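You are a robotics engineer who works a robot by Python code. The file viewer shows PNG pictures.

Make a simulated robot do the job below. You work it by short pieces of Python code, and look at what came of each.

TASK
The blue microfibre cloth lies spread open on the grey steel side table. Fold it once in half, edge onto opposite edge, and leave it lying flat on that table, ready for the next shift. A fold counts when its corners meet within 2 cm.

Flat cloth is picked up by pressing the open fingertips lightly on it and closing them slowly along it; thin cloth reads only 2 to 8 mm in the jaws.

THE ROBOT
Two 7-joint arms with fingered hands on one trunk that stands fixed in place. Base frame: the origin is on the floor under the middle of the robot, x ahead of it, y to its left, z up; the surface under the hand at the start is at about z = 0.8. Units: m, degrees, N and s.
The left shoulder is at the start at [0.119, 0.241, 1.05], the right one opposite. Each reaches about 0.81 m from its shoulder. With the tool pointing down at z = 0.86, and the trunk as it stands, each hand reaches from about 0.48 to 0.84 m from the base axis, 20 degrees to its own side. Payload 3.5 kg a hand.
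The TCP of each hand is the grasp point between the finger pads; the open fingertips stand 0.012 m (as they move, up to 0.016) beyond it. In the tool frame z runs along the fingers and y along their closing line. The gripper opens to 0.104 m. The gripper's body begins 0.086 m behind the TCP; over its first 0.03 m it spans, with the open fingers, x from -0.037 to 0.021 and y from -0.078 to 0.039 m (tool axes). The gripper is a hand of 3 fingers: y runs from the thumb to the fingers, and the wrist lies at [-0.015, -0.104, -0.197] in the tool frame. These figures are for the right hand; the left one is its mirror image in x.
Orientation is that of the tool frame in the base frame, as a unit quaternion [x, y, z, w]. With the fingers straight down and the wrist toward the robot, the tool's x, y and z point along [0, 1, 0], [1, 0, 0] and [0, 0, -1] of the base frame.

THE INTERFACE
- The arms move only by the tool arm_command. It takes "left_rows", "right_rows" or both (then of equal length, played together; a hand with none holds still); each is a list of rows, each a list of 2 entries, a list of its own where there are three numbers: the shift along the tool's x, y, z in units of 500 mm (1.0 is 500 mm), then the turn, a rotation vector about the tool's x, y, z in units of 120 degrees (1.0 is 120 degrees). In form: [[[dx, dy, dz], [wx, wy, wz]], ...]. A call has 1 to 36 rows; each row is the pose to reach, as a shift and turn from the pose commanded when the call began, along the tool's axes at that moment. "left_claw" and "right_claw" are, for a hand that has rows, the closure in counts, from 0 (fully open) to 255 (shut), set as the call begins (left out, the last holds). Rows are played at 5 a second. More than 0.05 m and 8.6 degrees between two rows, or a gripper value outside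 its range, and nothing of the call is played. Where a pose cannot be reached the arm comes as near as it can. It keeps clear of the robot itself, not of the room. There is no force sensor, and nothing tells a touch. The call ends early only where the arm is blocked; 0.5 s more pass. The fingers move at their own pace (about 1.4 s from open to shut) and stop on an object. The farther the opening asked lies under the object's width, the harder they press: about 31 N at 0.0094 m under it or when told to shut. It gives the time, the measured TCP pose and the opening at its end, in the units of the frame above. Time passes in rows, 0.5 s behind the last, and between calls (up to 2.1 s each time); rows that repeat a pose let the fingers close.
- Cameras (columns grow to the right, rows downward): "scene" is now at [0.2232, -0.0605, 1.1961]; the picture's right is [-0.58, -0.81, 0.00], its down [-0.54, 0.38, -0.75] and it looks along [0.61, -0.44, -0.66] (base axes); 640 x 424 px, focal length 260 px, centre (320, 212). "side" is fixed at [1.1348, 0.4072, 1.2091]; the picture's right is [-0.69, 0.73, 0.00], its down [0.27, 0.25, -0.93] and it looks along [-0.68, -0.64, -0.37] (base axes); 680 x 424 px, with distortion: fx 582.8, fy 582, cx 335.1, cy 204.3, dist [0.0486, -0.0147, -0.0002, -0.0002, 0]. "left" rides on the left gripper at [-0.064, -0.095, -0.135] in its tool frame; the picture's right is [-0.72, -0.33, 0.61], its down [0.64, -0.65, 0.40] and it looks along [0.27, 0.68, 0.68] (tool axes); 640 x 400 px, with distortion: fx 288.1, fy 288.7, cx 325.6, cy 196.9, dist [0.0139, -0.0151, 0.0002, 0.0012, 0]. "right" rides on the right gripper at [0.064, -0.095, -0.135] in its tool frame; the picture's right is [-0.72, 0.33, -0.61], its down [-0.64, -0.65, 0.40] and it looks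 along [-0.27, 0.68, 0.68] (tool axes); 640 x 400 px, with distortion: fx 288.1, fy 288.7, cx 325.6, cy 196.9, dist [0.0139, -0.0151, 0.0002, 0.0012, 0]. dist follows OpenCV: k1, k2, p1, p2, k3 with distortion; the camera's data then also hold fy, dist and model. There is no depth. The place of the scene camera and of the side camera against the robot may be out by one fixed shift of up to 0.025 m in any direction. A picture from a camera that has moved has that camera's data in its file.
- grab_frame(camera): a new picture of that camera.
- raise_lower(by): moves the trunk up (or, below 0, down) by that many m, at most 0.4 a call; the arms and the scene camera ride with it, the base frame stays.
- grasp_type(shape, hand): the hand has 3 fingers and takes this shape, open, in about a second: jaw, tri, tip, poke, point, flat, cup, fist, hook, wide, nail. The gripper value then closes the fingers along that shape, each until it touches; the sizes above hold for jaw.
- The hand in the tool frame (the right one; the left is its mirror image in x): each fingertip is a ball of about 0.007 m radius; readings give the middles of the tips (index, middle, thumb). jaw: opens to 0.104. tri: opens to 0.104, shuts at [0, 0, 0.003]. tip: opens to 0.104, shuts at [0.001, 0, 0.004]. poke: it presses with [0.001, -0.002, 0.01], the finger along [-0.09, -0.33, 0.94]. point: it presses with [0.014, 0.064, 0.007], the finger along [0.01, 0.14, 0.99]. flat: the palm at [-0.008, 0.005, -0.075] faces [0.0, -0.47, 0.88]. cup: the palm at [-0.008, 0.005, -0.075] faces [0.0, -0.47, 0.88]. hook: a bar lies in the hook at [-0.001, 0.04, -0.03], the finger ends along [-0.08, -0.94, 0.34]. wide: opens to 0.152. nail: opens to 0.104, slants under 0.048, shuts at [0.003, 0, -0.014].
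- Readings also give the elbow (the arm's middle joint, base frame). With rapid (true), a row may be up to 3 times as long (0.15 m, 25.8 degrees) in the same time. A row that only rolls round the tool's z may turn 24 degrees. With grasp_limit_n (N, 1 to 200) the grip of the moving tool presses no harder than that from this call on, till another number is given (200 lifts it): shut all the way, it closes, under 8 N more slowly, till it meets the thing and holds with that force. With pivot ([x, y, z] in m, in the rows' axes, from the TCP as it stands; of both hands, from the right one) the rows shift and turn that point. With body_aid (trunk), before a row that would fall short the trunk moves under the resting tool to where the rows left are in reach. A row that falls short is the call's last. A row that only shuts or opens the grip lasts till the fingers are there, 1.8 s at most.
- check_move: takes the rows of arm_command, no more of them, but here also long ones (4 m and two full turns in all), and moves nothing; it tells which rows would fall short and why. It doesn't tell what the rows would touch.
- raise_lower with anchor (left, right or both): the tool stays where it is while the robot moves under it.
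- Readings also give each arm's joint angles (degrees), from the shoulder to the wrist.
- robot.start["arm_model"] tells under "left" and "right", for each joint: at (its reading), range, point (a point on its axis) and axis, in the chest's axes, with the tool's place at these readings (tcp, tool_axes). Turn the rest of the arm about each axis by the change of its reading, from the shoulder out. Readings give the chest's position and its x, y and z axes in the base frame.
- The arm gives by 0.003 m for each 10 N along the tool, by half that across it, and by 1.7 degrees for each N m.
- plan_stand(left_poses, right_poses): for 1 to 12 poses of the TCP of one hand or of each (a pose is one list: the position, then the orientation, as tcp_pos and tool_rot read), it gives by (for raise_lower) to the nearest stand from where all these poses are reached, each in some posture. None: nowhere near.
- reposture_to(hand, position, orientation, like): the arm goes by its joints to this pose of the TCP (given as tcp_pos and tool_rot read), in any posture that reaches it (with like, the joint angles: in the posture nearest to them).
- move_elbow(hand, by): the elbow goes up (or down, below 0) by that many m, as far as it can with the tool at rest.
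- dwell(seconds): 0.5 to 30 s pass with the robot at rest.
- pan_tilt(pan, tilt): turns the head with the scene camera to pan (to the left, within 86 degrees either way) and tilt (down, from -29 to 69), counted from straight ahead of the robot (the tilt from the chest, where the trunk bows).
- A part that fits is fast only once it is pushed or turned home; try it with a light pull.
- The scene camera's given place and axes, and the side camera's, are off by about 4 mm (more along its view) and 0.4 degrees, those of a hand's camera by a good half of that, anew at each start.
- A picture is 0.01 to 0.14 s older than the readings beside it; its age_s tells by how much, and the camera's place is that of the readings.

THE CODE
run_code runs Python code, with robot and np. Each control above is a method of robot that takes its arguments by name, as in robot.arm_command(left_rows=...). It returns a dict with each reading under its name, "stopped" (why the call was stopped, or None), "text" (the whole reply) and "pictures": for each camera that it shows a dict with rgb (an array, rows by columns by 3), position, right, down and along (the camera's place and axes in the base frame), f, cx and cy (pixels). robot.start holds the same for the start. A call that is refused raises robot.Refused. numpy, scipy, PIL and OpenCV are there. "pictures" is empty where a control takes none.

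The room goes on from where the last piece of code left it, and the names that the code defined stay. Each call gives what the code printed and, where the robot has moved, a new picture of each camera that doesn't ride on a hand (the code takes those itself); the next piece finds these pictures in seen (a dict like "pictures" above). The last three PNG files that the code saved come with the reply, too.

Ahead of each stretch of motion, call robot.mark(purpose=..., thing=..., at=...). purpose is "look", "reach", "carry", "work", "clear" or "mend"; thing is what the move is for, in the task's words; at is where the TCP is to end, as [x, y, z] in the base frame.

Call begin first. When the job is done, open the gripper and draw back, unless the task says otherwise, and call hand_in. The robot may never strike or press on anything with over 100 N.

Request:
begin()

```text
The code runs in /workdir/runs/start0.
t: 0.0
left_tcp_pos: [0.568, 0.0114, 0.9615]
left_tool_rot: [0.707, 0.707, -0.001, 0.0]
left_gripper_width: 0.1038
left_shape: jaw
left_fingertips: [[-0.0058, 0.0583, 0.0031], [0.0113, 0.0586, 0.0038], [0.0004, -0.06, 0.0026]]
left_joint angles: [94.0, 7.0, -54.4, 99.4, 40.3, -115.2, 64.3]
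left_elbow: [0.4165, 0.2515, 1.0028]
right_tcp_pos: [0.4779, -0.3363, 1.0069]
right_tool_rot: [0.707, 0.707, -0.001, 0.0]
right_gripper_width: 0.1038
right_shape: jaw
right_fingertips: [[0.0062, 0.0574, 0.003], [-0.011, 0.0589, 0.004], [0.0, -0.0592, 0.0025]]
right_joint angles: [79.8, 68.2, -23.2, 125.8, -103.1, 105.3, -136.6]
right_elbow: [0.2399, -0.515, 1.0199]
trunk travel left (down, up): [-0.15, 0.604]
chest position: [0.1003, -0.0008, 1.0568]
chest axes: [[0.9606, 0.0002, -0.2779], [-0.0002, 1.0, 0.0], [0.2779, 0.0001, 0.9606]]
head pan, tilt: [-35.6, 41.3]
at 0 s; pictures: scene, side
```

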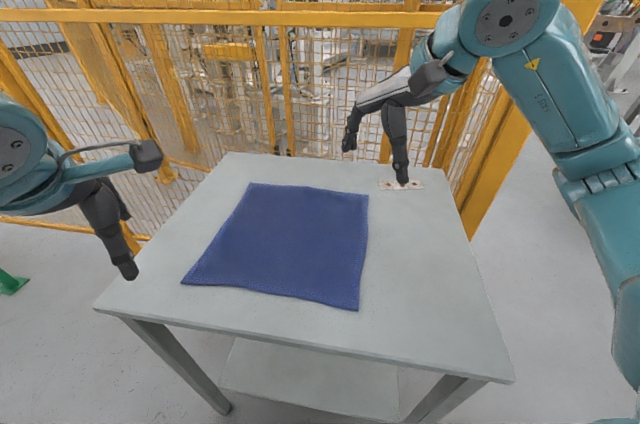

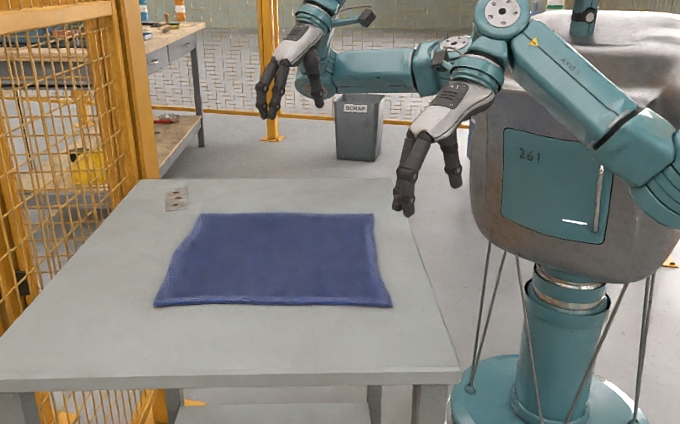

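```python
import numpy as np, cv2, json
from PIL import Image
print(robot.start.keys())
for k,v in robot.start['pictures'].items():
    print(k,{a:b for a,b in v.items() if a!='rgb'})
print(robot.start['arm_model'])
P={}
for c in ['scene','side','left','right']:
    r=robot.grab_frame(camera=c)
    P[c]=r['pictures'][c]
    print(c,{a:b for a,b in P[c].items() if a!='rgb'})
Image.fromarray(P['scene']['rgb']).resize((1920,1272),Image.LANCZOS).save('scene.png')
Image.fromarray(P['side']['rgb']).resize((2040,1272),Image.LANCZOS).save('side.png')
Image.fromarray(np.vstack([P['left']['rgb'],P['right']['rgb']])).resize((1280,1600),Image.LANCZOS).save('hands.png')
```

```text
dict_keys(['stopped', 'text', 't', 'left_tcp_pos', 'left_tool_rot', 'left_gripper_width', 'left_shape', 'left_fingertips', 'left_joint angles', 'left_elbow', 'right_tcp_pos', 'right_tool_rot', 'right_gripper_width', 'right_shape', 'right_fingertips', 'right_joint angles', 'right_elbow', 'trunk travel left (down, up)', 'chest position', 'chest axes', 'head pan, tilt', 'pictures', 'arm_model'])
scene {'position': array([ 0.2232, -0.0605,  1.1961]), 'right': array([-0.5827, -0.8127,  0.    ]), 'down': array([-0.5363,  0.3845, -0.7514]), 'along': array([ 0.6107, -0.4378, -0.6599]), 'f': 259.7, 'cx': 320.0, 'cy': 212.0, 'age_s': 0.028}
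right {'position': array([ 0.3827, -0.271 ,  1.1413]), 'right': array([ 0.3267, -0.7181,  0.6145]), 'down': array([-0.6521, -0.6419, -0.4035]), 'along': array([ 0.6842, -0.2689, -0.678 ]), 'f': 288.1, 'cx': 325.6, 'cy': 196.9, 'fy': 288.7, 'dist': array([ 0.0139, -0.0151,  0.0002,  0.0012,  0.    ]), 'model': 'radial', 'age_s': 0.028}
left {'position': array([ 0.4721, -0.0522,  1.0986]), 'right': array([-0.3274, -0.7194, -0.6126]), 'down': array([-0.6533,  0.6407, -0.4034]), 'along': array([ 0.6827,  0.268 , -0.6798]), 'f': 288.1, 'cx': 325.6, 'cy': 196.9, 'fy': 288.7, 'dist': array([ 0.0139, -0.0151,  0.0002,  0.0012,  0.    ]), 'model': 'radial', 'age_s': 0.019}
side {'position': array([1.1348, 0.4072, 1.2091]), 'right': array([-0.6872,  0.7264,  0.    ]), 'down': array([ 0.2673,  0.2529, -0.9298]), 'along': array([-0.6754, -0.639 , -0.368 ]), 'f': 582.8, 'cx': 335.1, 'cy': 204.3, 'fy': 582.0, 'dist': array([ 0.0486, -0.0147, -0.0002, -0.0002,  0.    ]), 'model': 'radial', 'age_s': 0.054}
{'left': {'at': [94.0, 7.0, -54.35, 99.41, 40.29, -115.17, 64.31], 'range': [[-66.0, 170.0], [-23.0, 147.0], [-147.0, 147.0], [2.0, 144.0], [-164.0, 164.0], [-115.0, 115.0], [-172.0, 172.0]], 'point': [[0.02, 0.1735, 0.0], [0.02, 0.2405, 0.0], [0.1096, 0.2515, 0.0063], [0.3203, 0.2541, 0.0378], [0.3393, 0.1811, 0.0932], [0.3195, 0.0267, 0.201], [0.3635, 0.0267, 0.168]], 'axis': [[0.0, -1.0, 0.0], [-0.0698, 0.0, 0.9976], [-0.9901, -0.1219, -0.0693], [0.1276, -0.5785, -0.8057], [0.1046, 0.8156, -0.5691], [-0.5405, -0.4337, -0.721], [-0.8, -0.0002, 0.5999]], 'slides': [False, False, False, False, False, False, False], 'tcp': [0.4747, 0.0116, 0.0405], 'tool_axes': [[-0.0003, 1.0, 0.0], [0.9606, 0.0003, 0.2779], [0.2779, 0.0, -0.9606]]}, 'right': {'at': [79.85, 68.2, -23.23, 125.84, -103.09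, 105.28, -136.65], 'range': [[-66.0, 170.0], [-23.0, 147.0], [-147.0, 147.0], [2.0, 144.0], [-164.0, 164.0], [-115.0, 115.0], [-172.0, 172.0]], 'point': [[0.02, -0.1735, 0.0], [0.02, -0.2405, 0.0], [0.0531, -0.3245, -0.0059], [0.1452, -0.5164, 0.0044], [0.1812, -0.4765, 0.0811], [0.2209, -0.3511, 0.2172], [0.2649, -0.3511, 0.1843]], 'axis': [[0.0, -1.0, 0.0], [-0.1763, 0.0, -0.9843], [0.3655, -0.9285, -0.0655], [-0.7703, -0.3412, 0.5387], [0.2096, 0.6623, 0.7193], [-0.4121, 0.727, -0.5493], [0.8001, 0.0003, -0.5998]], 'slides': [False, False, False, False, False, False, False], 'tcp': [0.3761, -0.336, 0.0568], 'tool_axes': [[-0.0005, 1.0, -0.0001], [0.9606, 0.0005, 0.2781], [0.2781, 0.0001, -0.9606]]}}
scene {'position': array([ 0.2232, -0.0605,  1.1961]), 'right': array([-0.5827, -0.8127,  0.    ]), 'down': array([-0.5363,  0.3845, -0.7514]), 'along': array([ 0.6107, -0.4378, -0.6599]), 'f': 259.7, 'cx': 320.0, 'cy': 212.0, 'age_s': 0.028}
side {'position': array([1.1348, 0.4072, 1.2091]), 'right': array([-0.6872,  0.7264,  0.    ]), 'down': array([ 0.2673,  0.2529, -0.9298]), 'along': array([-0.6754, -0.639 , -0.368 ]), 'f': 582.8, 'cx': 335.1, 'cy': 204.3, 'fy': 582.0, 'dist': array([ 0.0486, -0.0147, -0.0002, -0.0002,  0.    ]), 'model': 'radial', 'age_s': 0.054}
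left {'position': array([ 0.4721, -0.0522,  1.0986]), 'right': array([-0.3274, -0.7194, -0.6126]), 'down': array([-0.6533,  0.6407, -0.4034]), 'along': array([ 0.6827,  0.268 , -0.6798]), 'f': 288.1, 'cx': 325.6, 'cy': 196.9, 'fy': 288.7, 'dist': array([ 0.0139, -0.0151,  0.0002,  0.0012,  0.    ]), 'model': 'radial', 'age_s': 0.019}
right {'position': array([ 0.3827, -0.271 ,  1.1413]), 'right': array([ 0.3267, -0.7181,  0.6145]), 'down': array([-0.6521, -0.6419, -0.4035]), 'along': array([ 0.6842, -0.2689, -0.678 ]), 'f': 288.1, 'cx': 325.6, 'cy': 196.9, 'fy': 288.7, 'dist': array([ 0.0139, -0.0151,  0.0002,  0.0012,  0.    ]), 'model': 'radial', 'age_s': 0.028}
at 0 s; pictures: scene.png, hands.png
```

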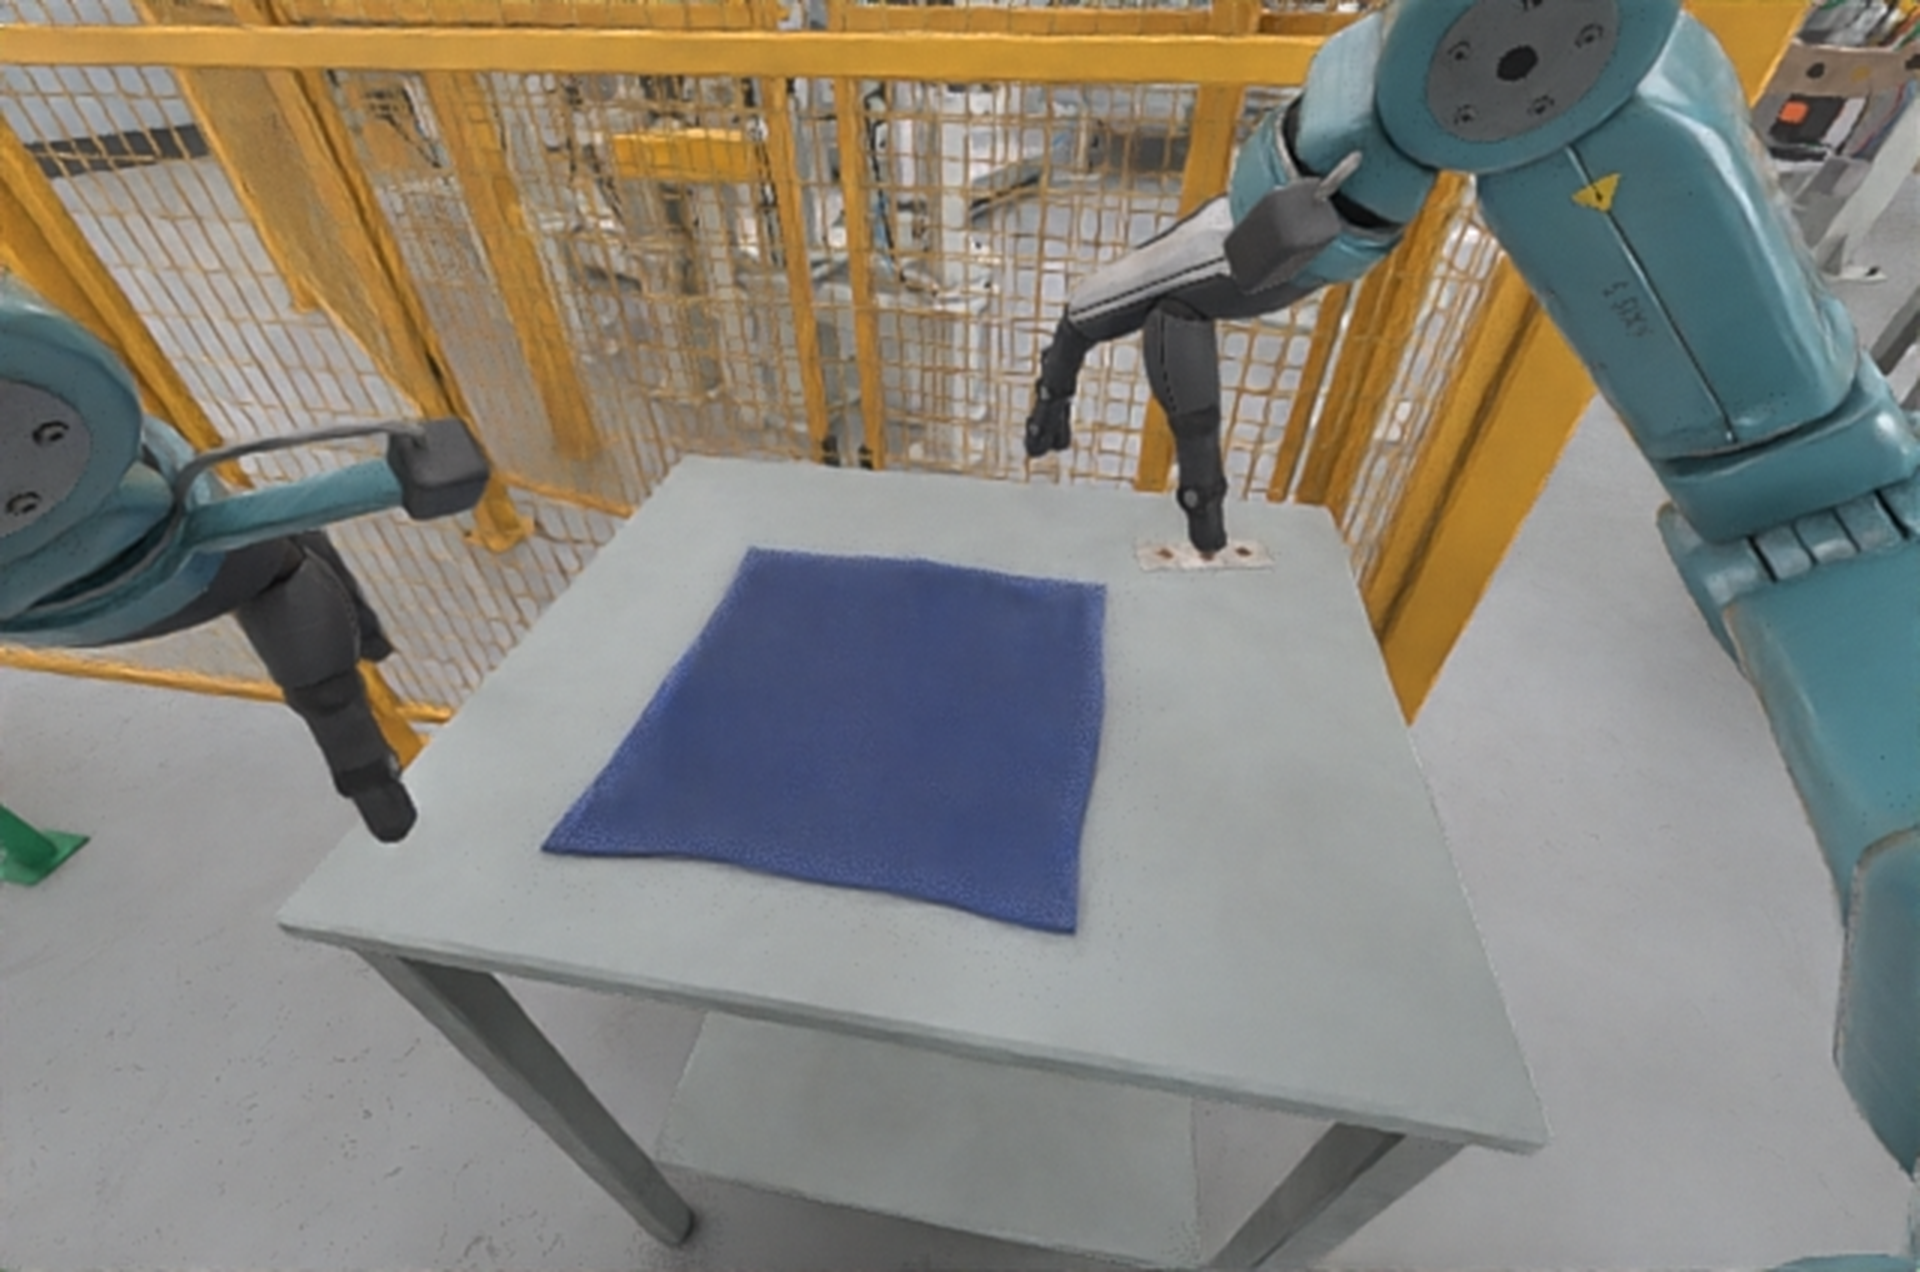

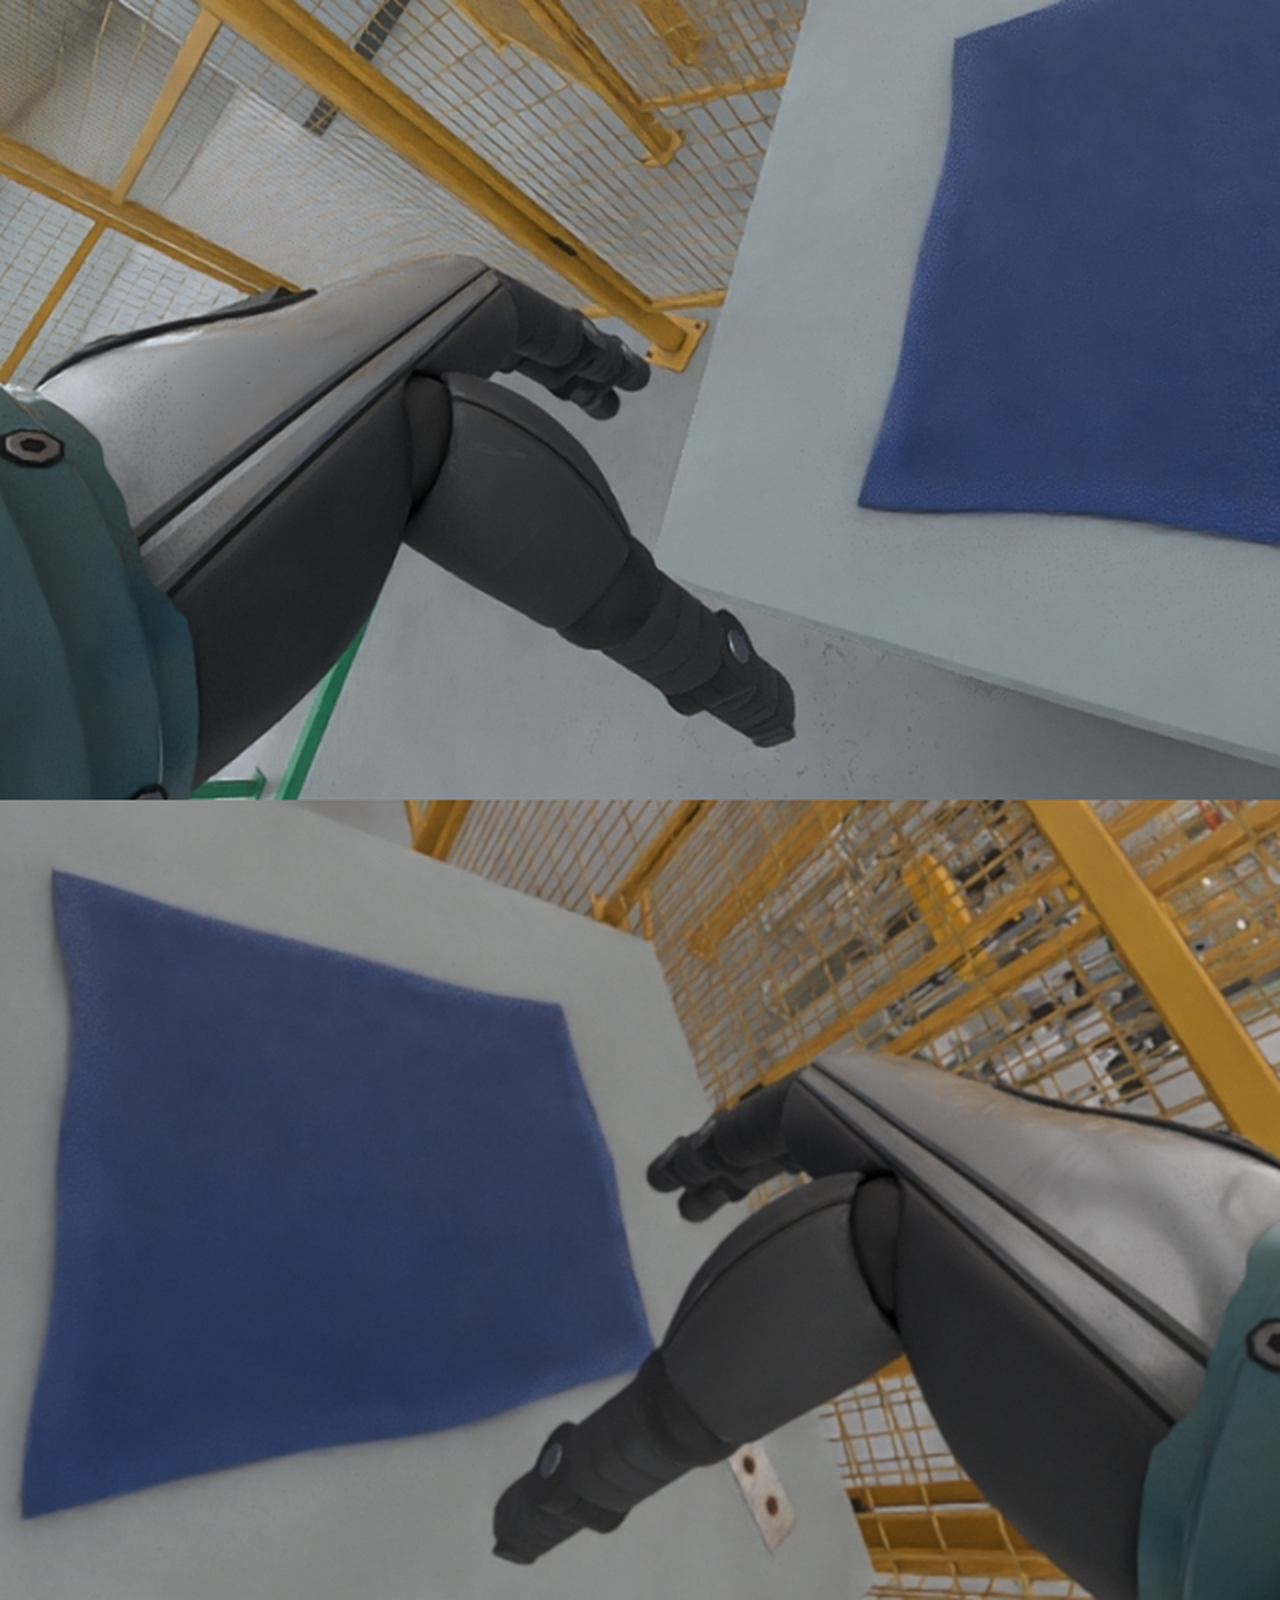

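View /workdir/runs/start0/side.png

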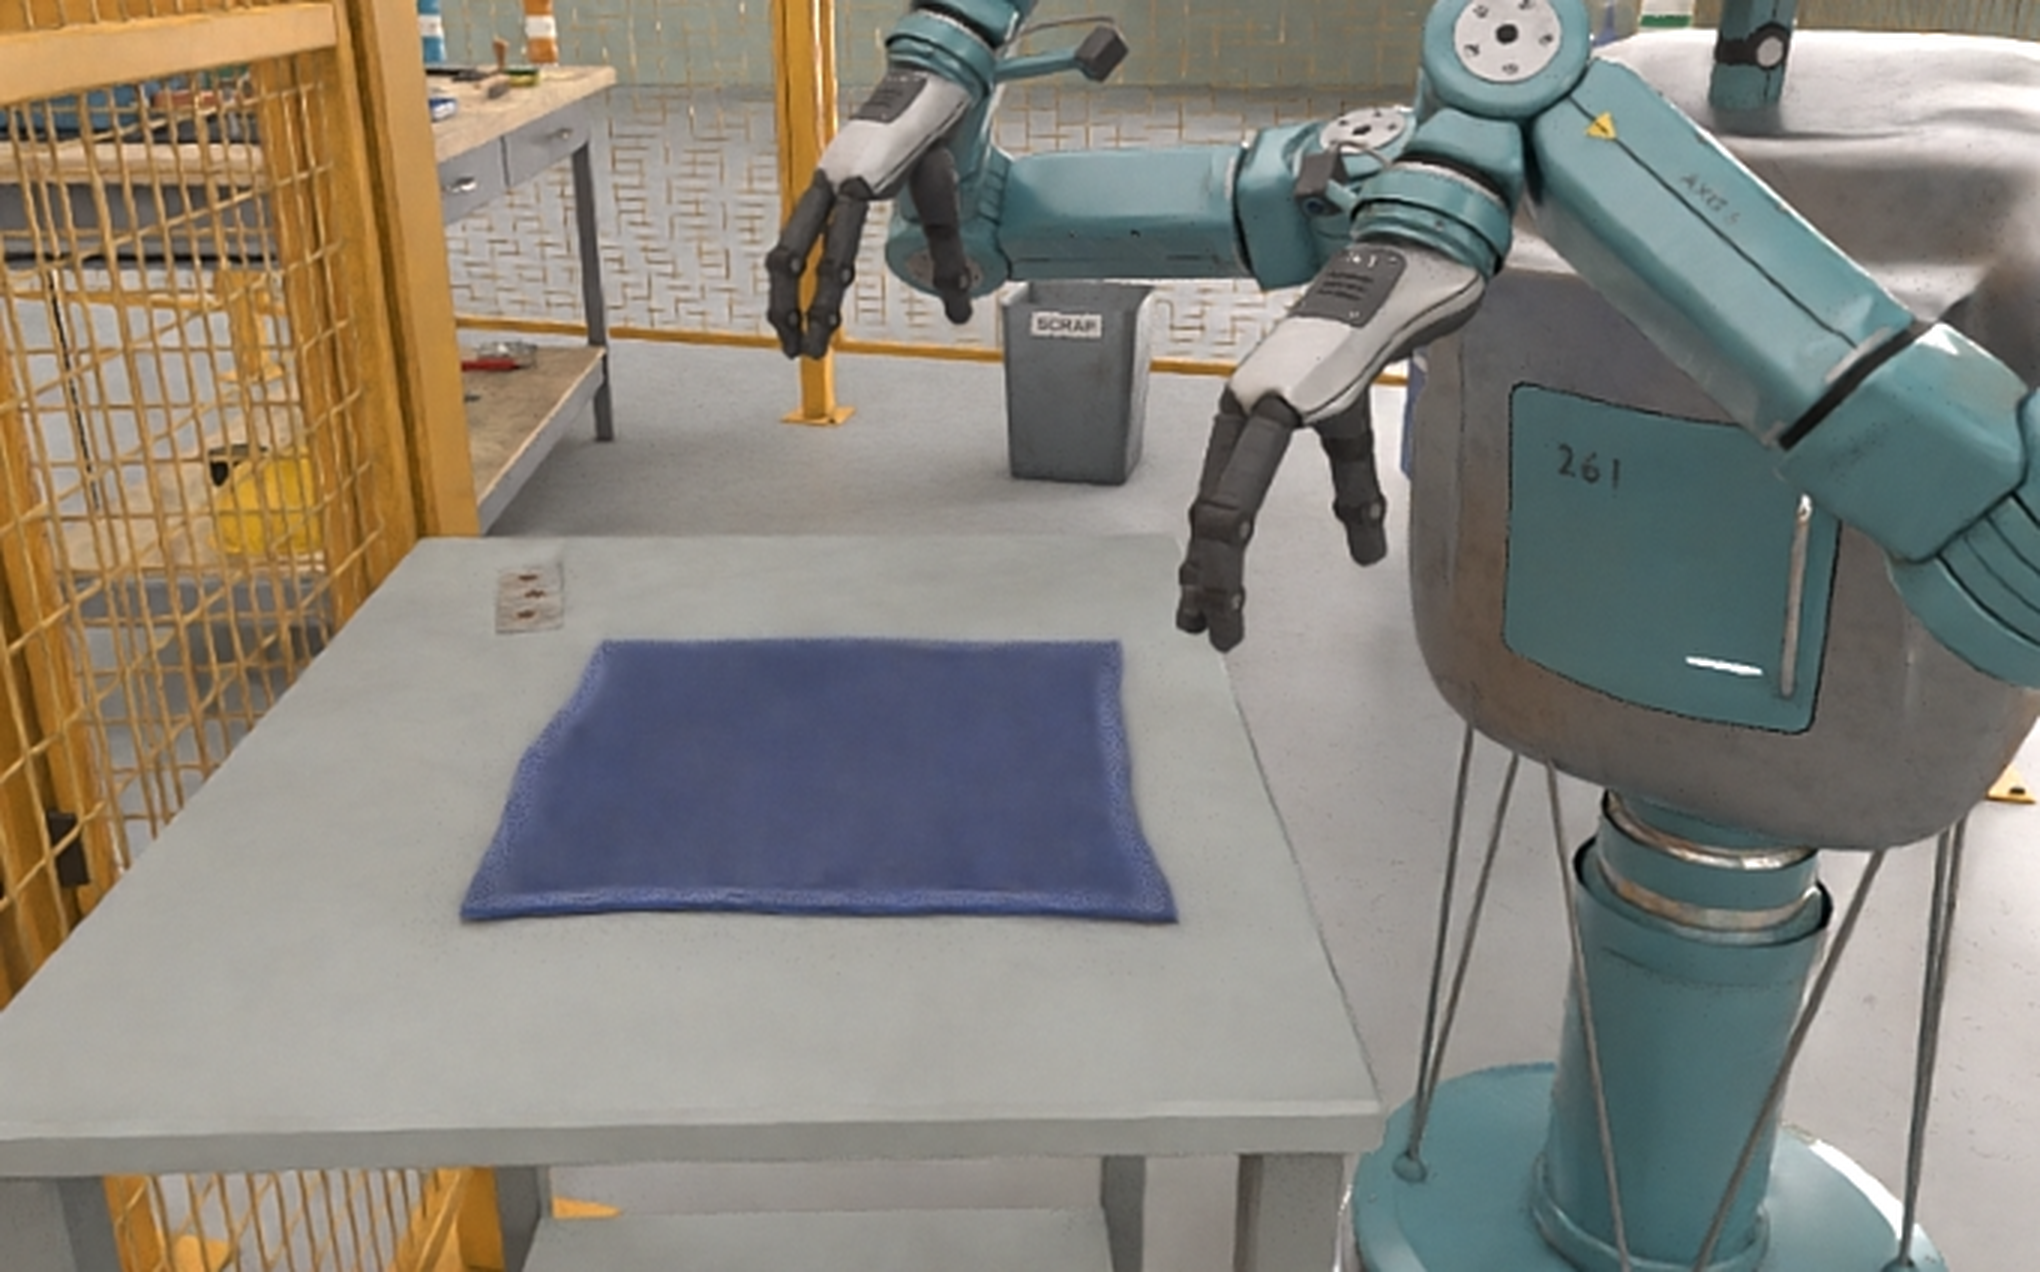

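```python
from scipy.spatial.transform import Rotation as Rot
from scipy.optimize import least_squares
def K(c): return np.array([[c['f'],0,c['cx']],[0,c.get('fy',c['f']),c['cy']],[0,0,1.]])
def ray(c,u,v):
    d=np.array(c.get('dist',np.zeros(5)),float)
    n=cv2.undistortPoints(np.array([[[u,v]]],float),K(c),d)[0,0]
    r=n[0]*c['right']+n[1]*c['down']+c['along']
    return np.array(c['position']),r/np.linalg.norm(r)
def proj(c,X):
    X=np.atleast_2d(X)-c['position']
    Y=np.stack([X@c['right'],X@c['down'],X@c['along']],1)
    d=np.array(c.get('dist',np.zeros(5)),float)
    return cv2.projectPoints(Y,np.zeros(3),np.zeros(3),K(c),d)[0][:,0]
def onz(c,u,v,z):
    o,r=ray(c,u,v); return o+r*(z-o[2])/r[2]
def tri(rs):
    A=np.zeros((3,3));b=np.zeros(3)
    for o,r in rs:
        M=np.eye(3)-np.outer(r,r);A+=M;b+=M@o
    X=np.linalg.solve(A,b)
    return X,[np.linalg.norm(np.cross(X-o,r)) for o,r in rs]
def s(p,k): return ((p[0]+.5)/k-.5,(p[1]+.5)/k-.5)
obs={'A':{'scene':s((541,850),3),'side':s((1178,922),3),'left':s((859,505),2),'right':s((52,70),2)},
'B':{'scene':s((1076,934),3),'side':s((1119,641),3),'right':s((22,718),2)},
'C':{'scene':s((1106,585),3),'side':s((603,641),3)},
'D':{'scene':s((749,547),3),'side':s((461,919),3),'left':s((955,40),2),'right':s((560,205),2)}}
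np.set_printoptions(precision=4,suppress=True,linewidth=150)
for k,o in obs.items():
    print(k,'all',tri([ray(P[c],*p) for c,p in o.items()]))
    if 'left' in o: print('  hands',tri([ray(P[c],*o[c]) for c in ['left','right']]))
    print('  fixed',tri([ray(P[c],*o[c]) for c in ['scene','side']]))
    for c,p in o.items(): print('    ',c,onz(P[c],*p,0.8))
for nm,p in {'tnl':(279,918),'tnr':(1548,1140),'tfr':(1328,508),'tfl':(683,457),'plate':(1205,555)}.items():
    print(nm,onz(P['scene'],*s(p,3),0.8))
```

```text
A all (array([ 0.5988, -0.0067,  0.7954]), [np.float64(0.012026749418830727), np.float64(0.008599996187356101), np.float64(0.0103526219956776), np.float64(0.006903440808376771)])
  hands (array([ 0.5998, -0.0125,  0.81  ]), [np.float64(0.0023650786257093776), np.float64(0.002365078625709266)])
  fixed (array([ 0.5865, -0.0086,  0.7899]), [np.float64(0.0029137697386644188), np.float64(0.0029137697386645185)])
     scene [ 0.5794 -0.0122  0.8   ]
     side [0.5996 0.0047 0.8   ]
     left [ 0.6068 -0.0117  0.8   ]
     right [ 0.6036 -0.0048  0.8   ]
B all (array([ 0.3636, -0.2333,  0.7941]), [np.float64(0.004727528988249997), np.float64(0.0051626318622992155), np.float64(0.007912597873110211)])
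  fixed (array([ 0.3581, -0.2333,  0.7945]), [np.float64(0.0017586578148349897), np.float64(0.0017586578148348975)])
     scene [ 0.3572 -0.2326  0.8   ]
     side [ 0.3694 -0.2221  0.8   ]
     right [ 0.3716 -0.2356  0.8   ]
C all (array([ 0.5773, -0.4649,  0.7941]), [np.float64(0.0006649544097421915), np.float64(0.0006649544097421475)])
  fixed (array([ 0.5773, -0.4649,  0.7941]), [np.float64(0.0006649544097421915), np.float64(0.0006649544097421475)])
     scene [ 0.5727 -0.4598  0.8   ]
     side [ 0.5858 -0.451   0.8   ]
D all (array([ 0.814 , -0.2409,  0.8021]), [np.float64(0.011379315449970251), np.float64(0.010683847363426018), np.float64(0.01072651153937251), np.float64(0.008884868661258672)])
  hands (array([ 0.818 , -0.2425,  0.8112]), [np.float64(0.0008706118594580168), np.float64(0.0008706118594579162)])
  fixed (array([ 0.8066, -0.2426,  0.7919]), [np.float64(0.002086720382479081), np.float64(0.0020867203824791064)])
     scene [ 0.7977 -0.2409  0.8   ]
     side [ 0.8135 -0.2265  0.8   ]
     left [ 0.8328 -0.2504  0.8   ]
     right [ 0.8312 -0.2415  0.8   ]
tnl [0.6178 0.1149 0.8   ]
tnr [ 0.1628 -0.3379  0.8   ]
tfr [ 0.5376 -0.7146  0.8   ]
tfl [ 0.9909 -0.2533  0.8   ]
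plate [ 0.5537 -0.5602  0.8   ]
at 0 s; pictures: none, as the robot has not moved
```

```python
from PIL import ImageDraw
def crop(c,u,v,h=20,k=8,marks=()):
    im=Image.fromarray(c['rgb']); u0=int(round(u))-h; v0=int(round(v))-h
    t=im.crop((u0,v0,u0+2*h,v0+2*h)).resize((2*h*k,2*h*k),Image.BICUBIC)
    d=ImageDraw.Draw(t)
    for m in marks:
        x=(m[0]-u0+.5)*k; y=(m[1]-v0+.5)*k
        d.ellipse((x-2,y-2,x+2,y+2),fill=(255,0,0))
        if len(m)>2:
            r=m[2]*k; d.ellipse((x-r,y-r,x+r,y+r),outline=(0,255,0))
    d.text((3,3),f"{u0},{v0}",fill=(255,255,0))
    return t
def sheet(ts,n,name):
    w,h=ts[0].size; R=(len(ts)+n-1)//n
    S=Image.new('RGB',(w*n,h*R))
    for i,t in enumerate(ts): S.paste(t,((i%n)*w,(i//n)*h))
    S.save(name)
ts=[]
for k,o in obs.items():
    for c,p in o.items(): ts.append(crop(P[c],*p,marks=[p]))
sheet(ts,5,'corners.png')
def tips(r,h):
    R=Rot.from_quat(r[h+'_tool_rot']); return np.array(r[h+'_tcp_pos'])+R.apply(np.array(r[h+'_fingertips']))
sh=np.array([0.012,-0.002,0.019])
ts=[]
for c in ['scene','side','left','right']:
    for h in ['left','right']:
        if c in('left','right') and c!=h: continue
        T=tips(robot.start,h)-(sh if c in('scene','side') else 0)
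        uv=proj(P[c],T); rad=P[c]['f']*0.007/((T-P[c]['position'])@P[c]['along'])
        mk=[(*uv[i],rad[i]) for i in range(3)]
        ts.append(crop(P[c],*uv[0],marks=mk)); ts.append(crop(P[c],*uv[2],marks=mk))
sheet(ts,4,'tips.png')
```

```text
at 0 s; pictures: corners.png, tips.png
```

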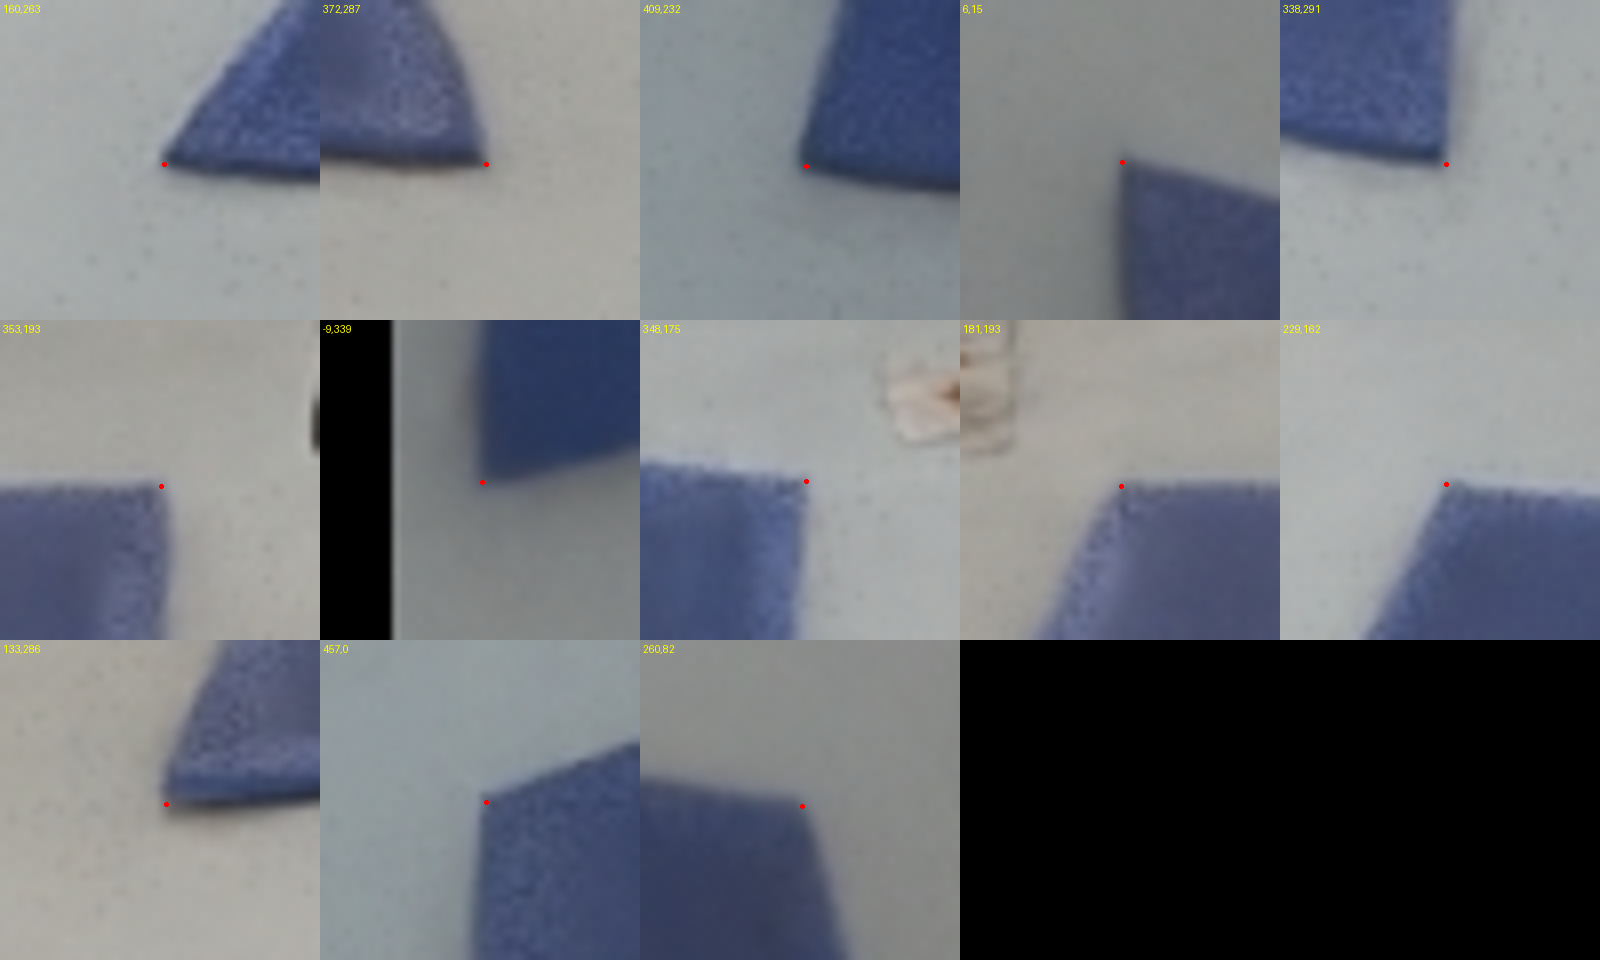

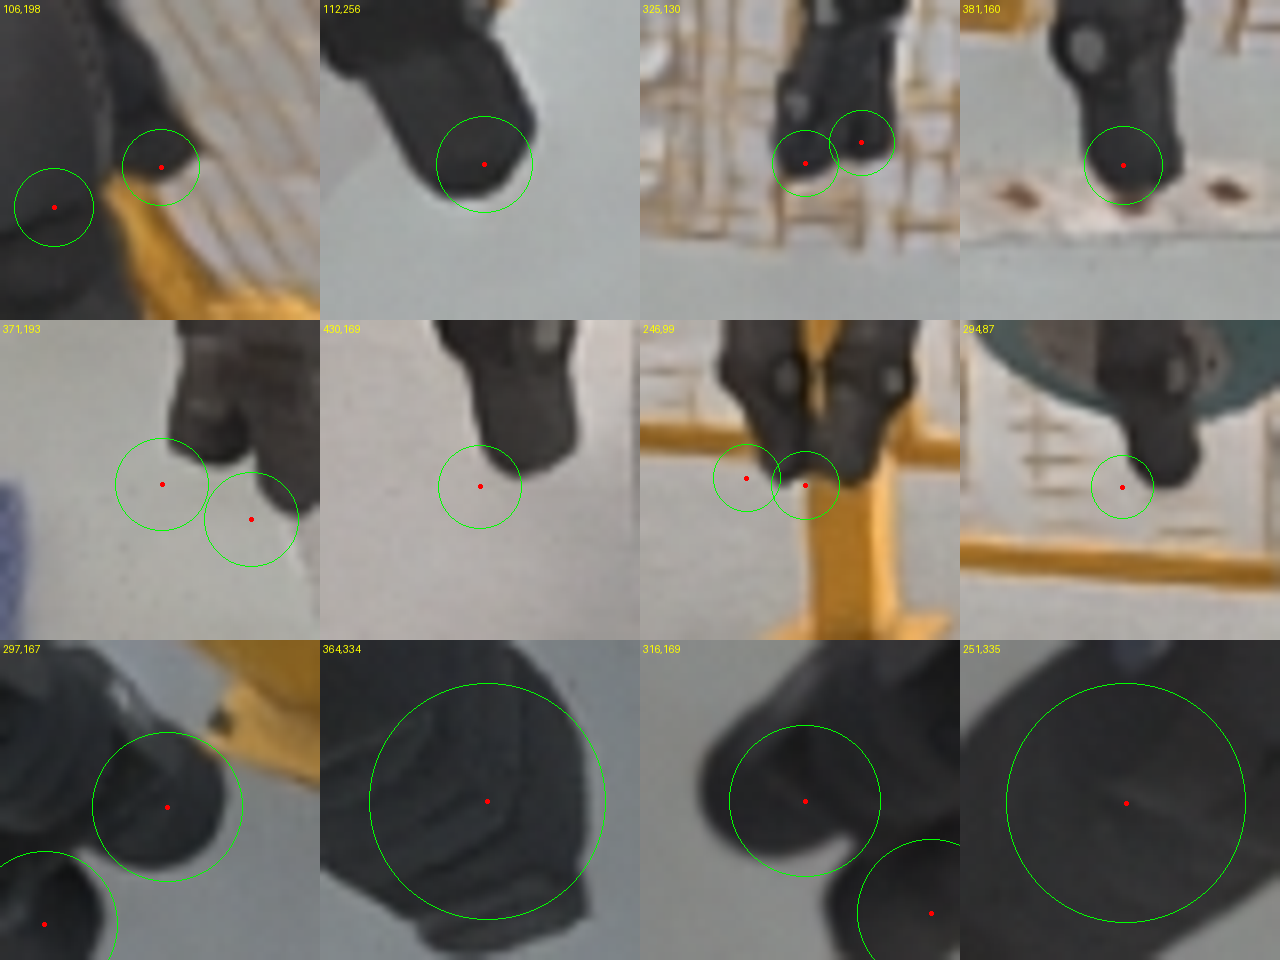

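```python
CN=['scene','side','left','right']
def adj(c,name,x):
    i=CN.index(name); d=x[3+6*i:9+6*i]
    R0=np.stack([c['right'],c['down'],c['along']],1)
    R=R0@Rot.from_rotvec(d[3:]).as_matrix()
    o=dict(c); o['position']=c['position']+R0@d[:3]+(x[:3] if i<2 else 0)
    o['right'],o['down'],o['along']=R.T
    return o
TL,TR=tips(robot.start,'left'),tips(robot.start,'right')
known=[(P['scene'],'scene',TL[0],(125.2,215.6),1.5),(P['scene'],'scene',TL[2],(130.5,274.5),1.5),(P['scene'],'scene',TR[0],(345.2,147.7),1),(P['scene'],'scene',TR[1],(352.6,145.5),1),(P['scene'],'scene',TR[2],(402.1,178.9),1.2),
(P['side'],'side',TL[0],(396.5,205),1.2),(P['side'],'side',TL[1],(408.2,211.2),1.2),(P['side'],'side',TL[2],(455.5,182.5),1.2),(P['side'],'side',TR[1],(263.6,114.7),1),(P['side'],'side',TR[0],(271.2,115.4),1),(P['side'],'side',TR[2],(319,103.6),1),
(P['left'],'left',TL[0],(316.7,186.5),1.5),(P['right'],'right',TR[0],(332.4,186.6),1.5)]
pobs=[(P[c],c,k,p,0.7) for k,o in obs.items() for c,p in o.items()]
def BA(pobs,known,init):
    names=list(init)
    def f(x):
        X={n:x[28+3*i:31+3*i] for i,n in enumerate(names)}
        r=[x[:3]/0.02]
        for i in range(4):
            d=x[3+6*i:9+6*i]
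            r+= [d[:3]/(np.array([.003,.003,.005])*(1 if i<2 else .6)), d[3:]/np.radians(.35 if i<2 else .22)]
        for c,n,k,p,sg in pobs: r.append((proj(adj(c,n,x),X[k])[0]-p)/sg)
        for c,n,T,p,sg in known: r.append((proj(adj(c,n,x),T)[0]-p)/sg)
        for n in names:
            if n[0] in 'ABCD': r.append([(X[n][2]-x[27])/0.001])
        return np.concatenate(r)
    x0=np.r_[np.zeros(27),0.81,np.concatenate([init[n] for n in names])]
    so=least_squares(f,x0,x_scale=0.01)
    cov=np.linalg.inv(so.jac.T@so.jac)
    return so.x,{n:so.x[28+3*i:31+3*i] for i,n in enumerate(names)},so,np.sqrt(np.diag(cov))
init={'A':[.6,-.01,.81],'B':[.37,-.235,.81],'C':[.59,-.467,.81],'D':[.818,-.243,.81]}
cal,X,so,sd=BA(pobs,known,init)
print('shift',cal[:3],'z',cal[27],'+-',sd[27],'cost',so.cost,len(so.fun)); print(cal[3:27].reshape(4,6)); print(X)
for a,b in ['AB','BC','CD','DA','AC','BD']: v=X[b]-X[a]; print(a,b,np.linalg.norm(v),np.degrees(np.arctan2(v[1],v[0])))
def topview(c,n,z,x0=0.25,x1=0.95,y0=-0.6,y1=0.1,ppm=1000):
    c=adj(c,n,cal); H=int((x1-x0)*ppm); W=int((y1-y0)*ppm)
    ii,jj=np.mgrid[:H,:W]; G=np.stack([x1-ii/ppm,y1-jj/ppm,np.full(ii.shape,z)],-1).reshape(-1,3)
    Y=G-c['position']; Y=np.stack([Y@c['right'],Y@c['down'],Y@c['along']],1)
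    a=Y[:,0]/Y[:,2]; b=Y[:,1]/Y[:,2]; d=c.get('dist',np.zeros(5)); r2=a*a+b*b; k=1+d[0]*r2+d[1]*r2*r2
    u=c['f']*(a*k+2*d[2]*a*b+d[3]*(r2+2*a*a))+c['cx']; v=c.get('fy',c['f'])*(b*k+d[2]*(r2+2*b*b)+2*d[3]*a*b)+c['cy']
    bad=(Y[:,2]<0.01)|(r2>2.6); u[bad]=-9
    return Image.fromarray(cv2.remap(c['rgb'],u.reshape(H,W).astype('f'),v.reshape(H,W).astype('f'),cv2.INTER_CUBIC))
sheet([topview(P[c],c,cal[27]) for c in CN],2,'top.png')
```

```text
shift [ 0.0157 -0.0035  0.0132] z 0.8026872328560951 +- 0.0012072878606968944 cost 8.884150860603285 83
[[ 0.0006  0.0002 -0.004  -0.0013 -0.0006 -0.0007]
 [-0.0014  0.0009 -0.0022 -0.001  -0.0034  0.0019]
 [ 0.0004  0.0005  0.0002 -0.0016  0.0003  0.0004]
 [ 0.002   0.0009  0.0034 -0.0023  0.0028  0.0003]]
{'A': array([ 0.6048, -0.0117,  0.8015]), 'B': array([ 0.3742, -0.2398,  0.803 ]), 'C': array([ 0.5958, -0.4742,  0.8032]), 'D': array([ 0.8268, -0.247 ,  0.8031])}
A B 0.3243835607110964 -135.29566963219224
B C 0.3225158638980762 -46.612870821247256
C D 0.32402863241274704 44.53490242144558
D A 0.32348586638593235 133.3284987533192
A C 0.4626570029954424 -91.11565876744207
B D 0.4525752404593495 -0.9022080822175307
at 0 s; pictures: top.png
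```

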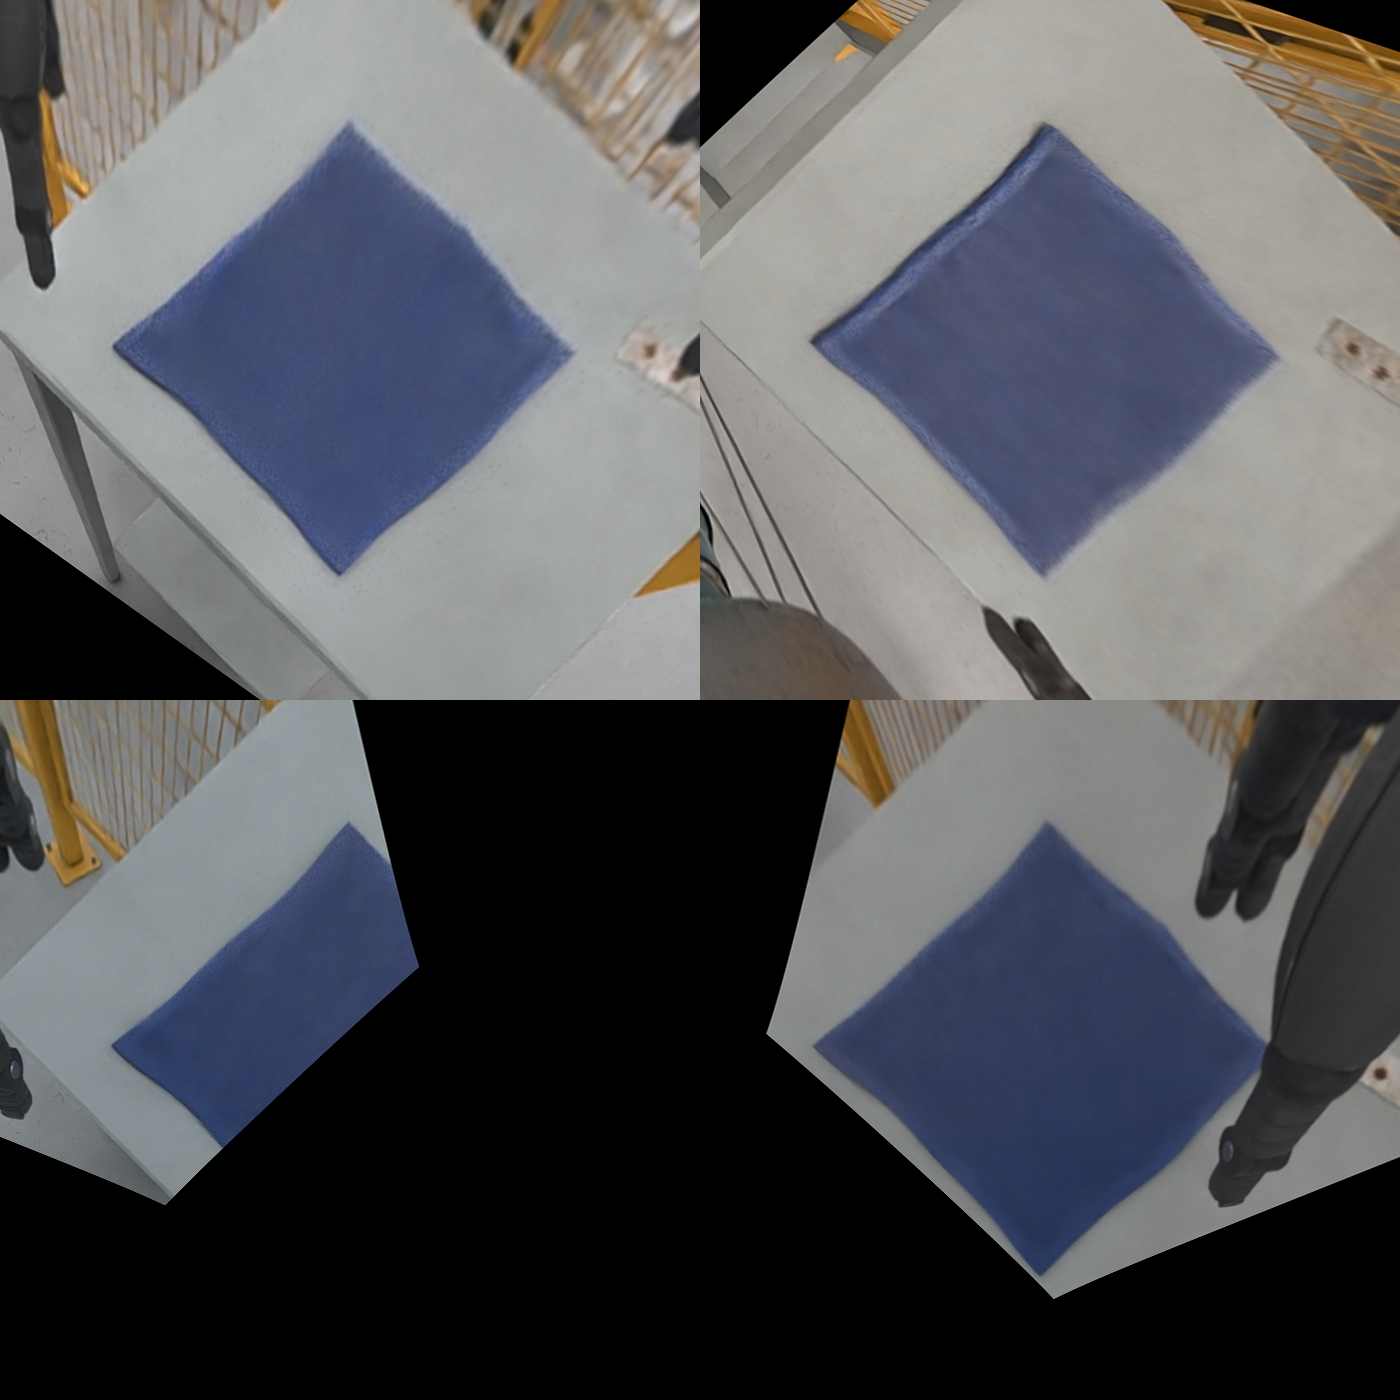

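```python
A,B,C,D=[X[k].copy() for k in 'ABCD']
m=(B-A+C-D); m[2]=0; m/=np.linalg.norm(m)
e=np.array([-m[1],m[0],0]); up=np.array([0,0,1.]); print(m,e)
R0=Rot.from_matrix(np.array([[0,1,0],[1,0,0],[0,0,-1.]]).T)
def ori(yaw,tilt=0,d=None):
    # yaw of tool y; tilt: the hand's body leans toward horizontal direction d
    R=Rot.from_euler('z',yaw,degrees=True)*R0
    if tilt: 
        d=m if d is None else d
        R=Rot.from_rotvec(np.cross(up,d)*np.radians(tilt))*R
    return R
def pose(p,R): return [float(v) for v in p]+[float(v) for v in R.as_quat()]
ym=np.degrees(np.arctan2(m[1],m[0])); print(ym)
def at(p,z): q=p.copy(); q[2]=z; return q
gL=at(A+.03*m+.02*e,.816); gR=at(D+.03*m-.02*e,.816)
pL=at(B-.04*m+.02*e,.825); pR=at(C-.04*m-.02*e,.825)
def ps(l=None,r=None):
    kw={}
    if l: kw['left_poses']=l
    if r: kw['right_poses']=r
    try: return robot.plan_stand(**kw)['text']
    except robot.Refused as ex: return 'REF '+str(ex)
for yaw in [ym,-90,ym+90,0,ym+180]:
    print('L grasp',round(yaw),ps(l=[pose(gL,ori(yaw))]))
    for t in [0,30]: print('L place',round(yaw),t,ps(l=[pose(pL,ori(yaw,t))]))
for yaw in [ym+180,25,0,ym+90]:
    print('R grasp',round(yaw),ps(r=[pose(gR,ori(yaw))]))
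    for t in [0,30]: print('R place',round(yaw),t,ps(r=[pose(pR,ori(yaw,t))]))
```

```text
[-0.7118 -0.7024  0.    ] [ 0.7024 -0.7118  0.    ]
-135.3803376535063
L grasp -135 by: None
L place -135 0 by: -0.1
L place -135 30 by: None
L grasp -90 by: -0.1
L place -90 0 by: -0.1
L place -90 30 by: None
L grasp -45 by: 0.0
L place -45 0 by: 0.0
L place -45 30 by: None
L grasp 0 by: 0.0
L place 0 0 by: None
L place 0 30 by: None
L grasp 45 by: -0.1
L place 45 0 by: None
L place 45 30 by: None
R grasp 45 by: None
R place 45 0 by: -0.1
R place 45 30 by: -0.1
R grasp 25 by: -0.1
R place 25 0 by: -0.1
R place 25 30 by: -0.1
R grasp 0 by: -0.1
R place 0 0 by: 0.0
R place 0 30 by: 0.0
R grasp -45 by: -0.1
R place -45 0 by: 0.0
R place -45 30 by: 0.0
at 0 s; pictures: scene, side
```

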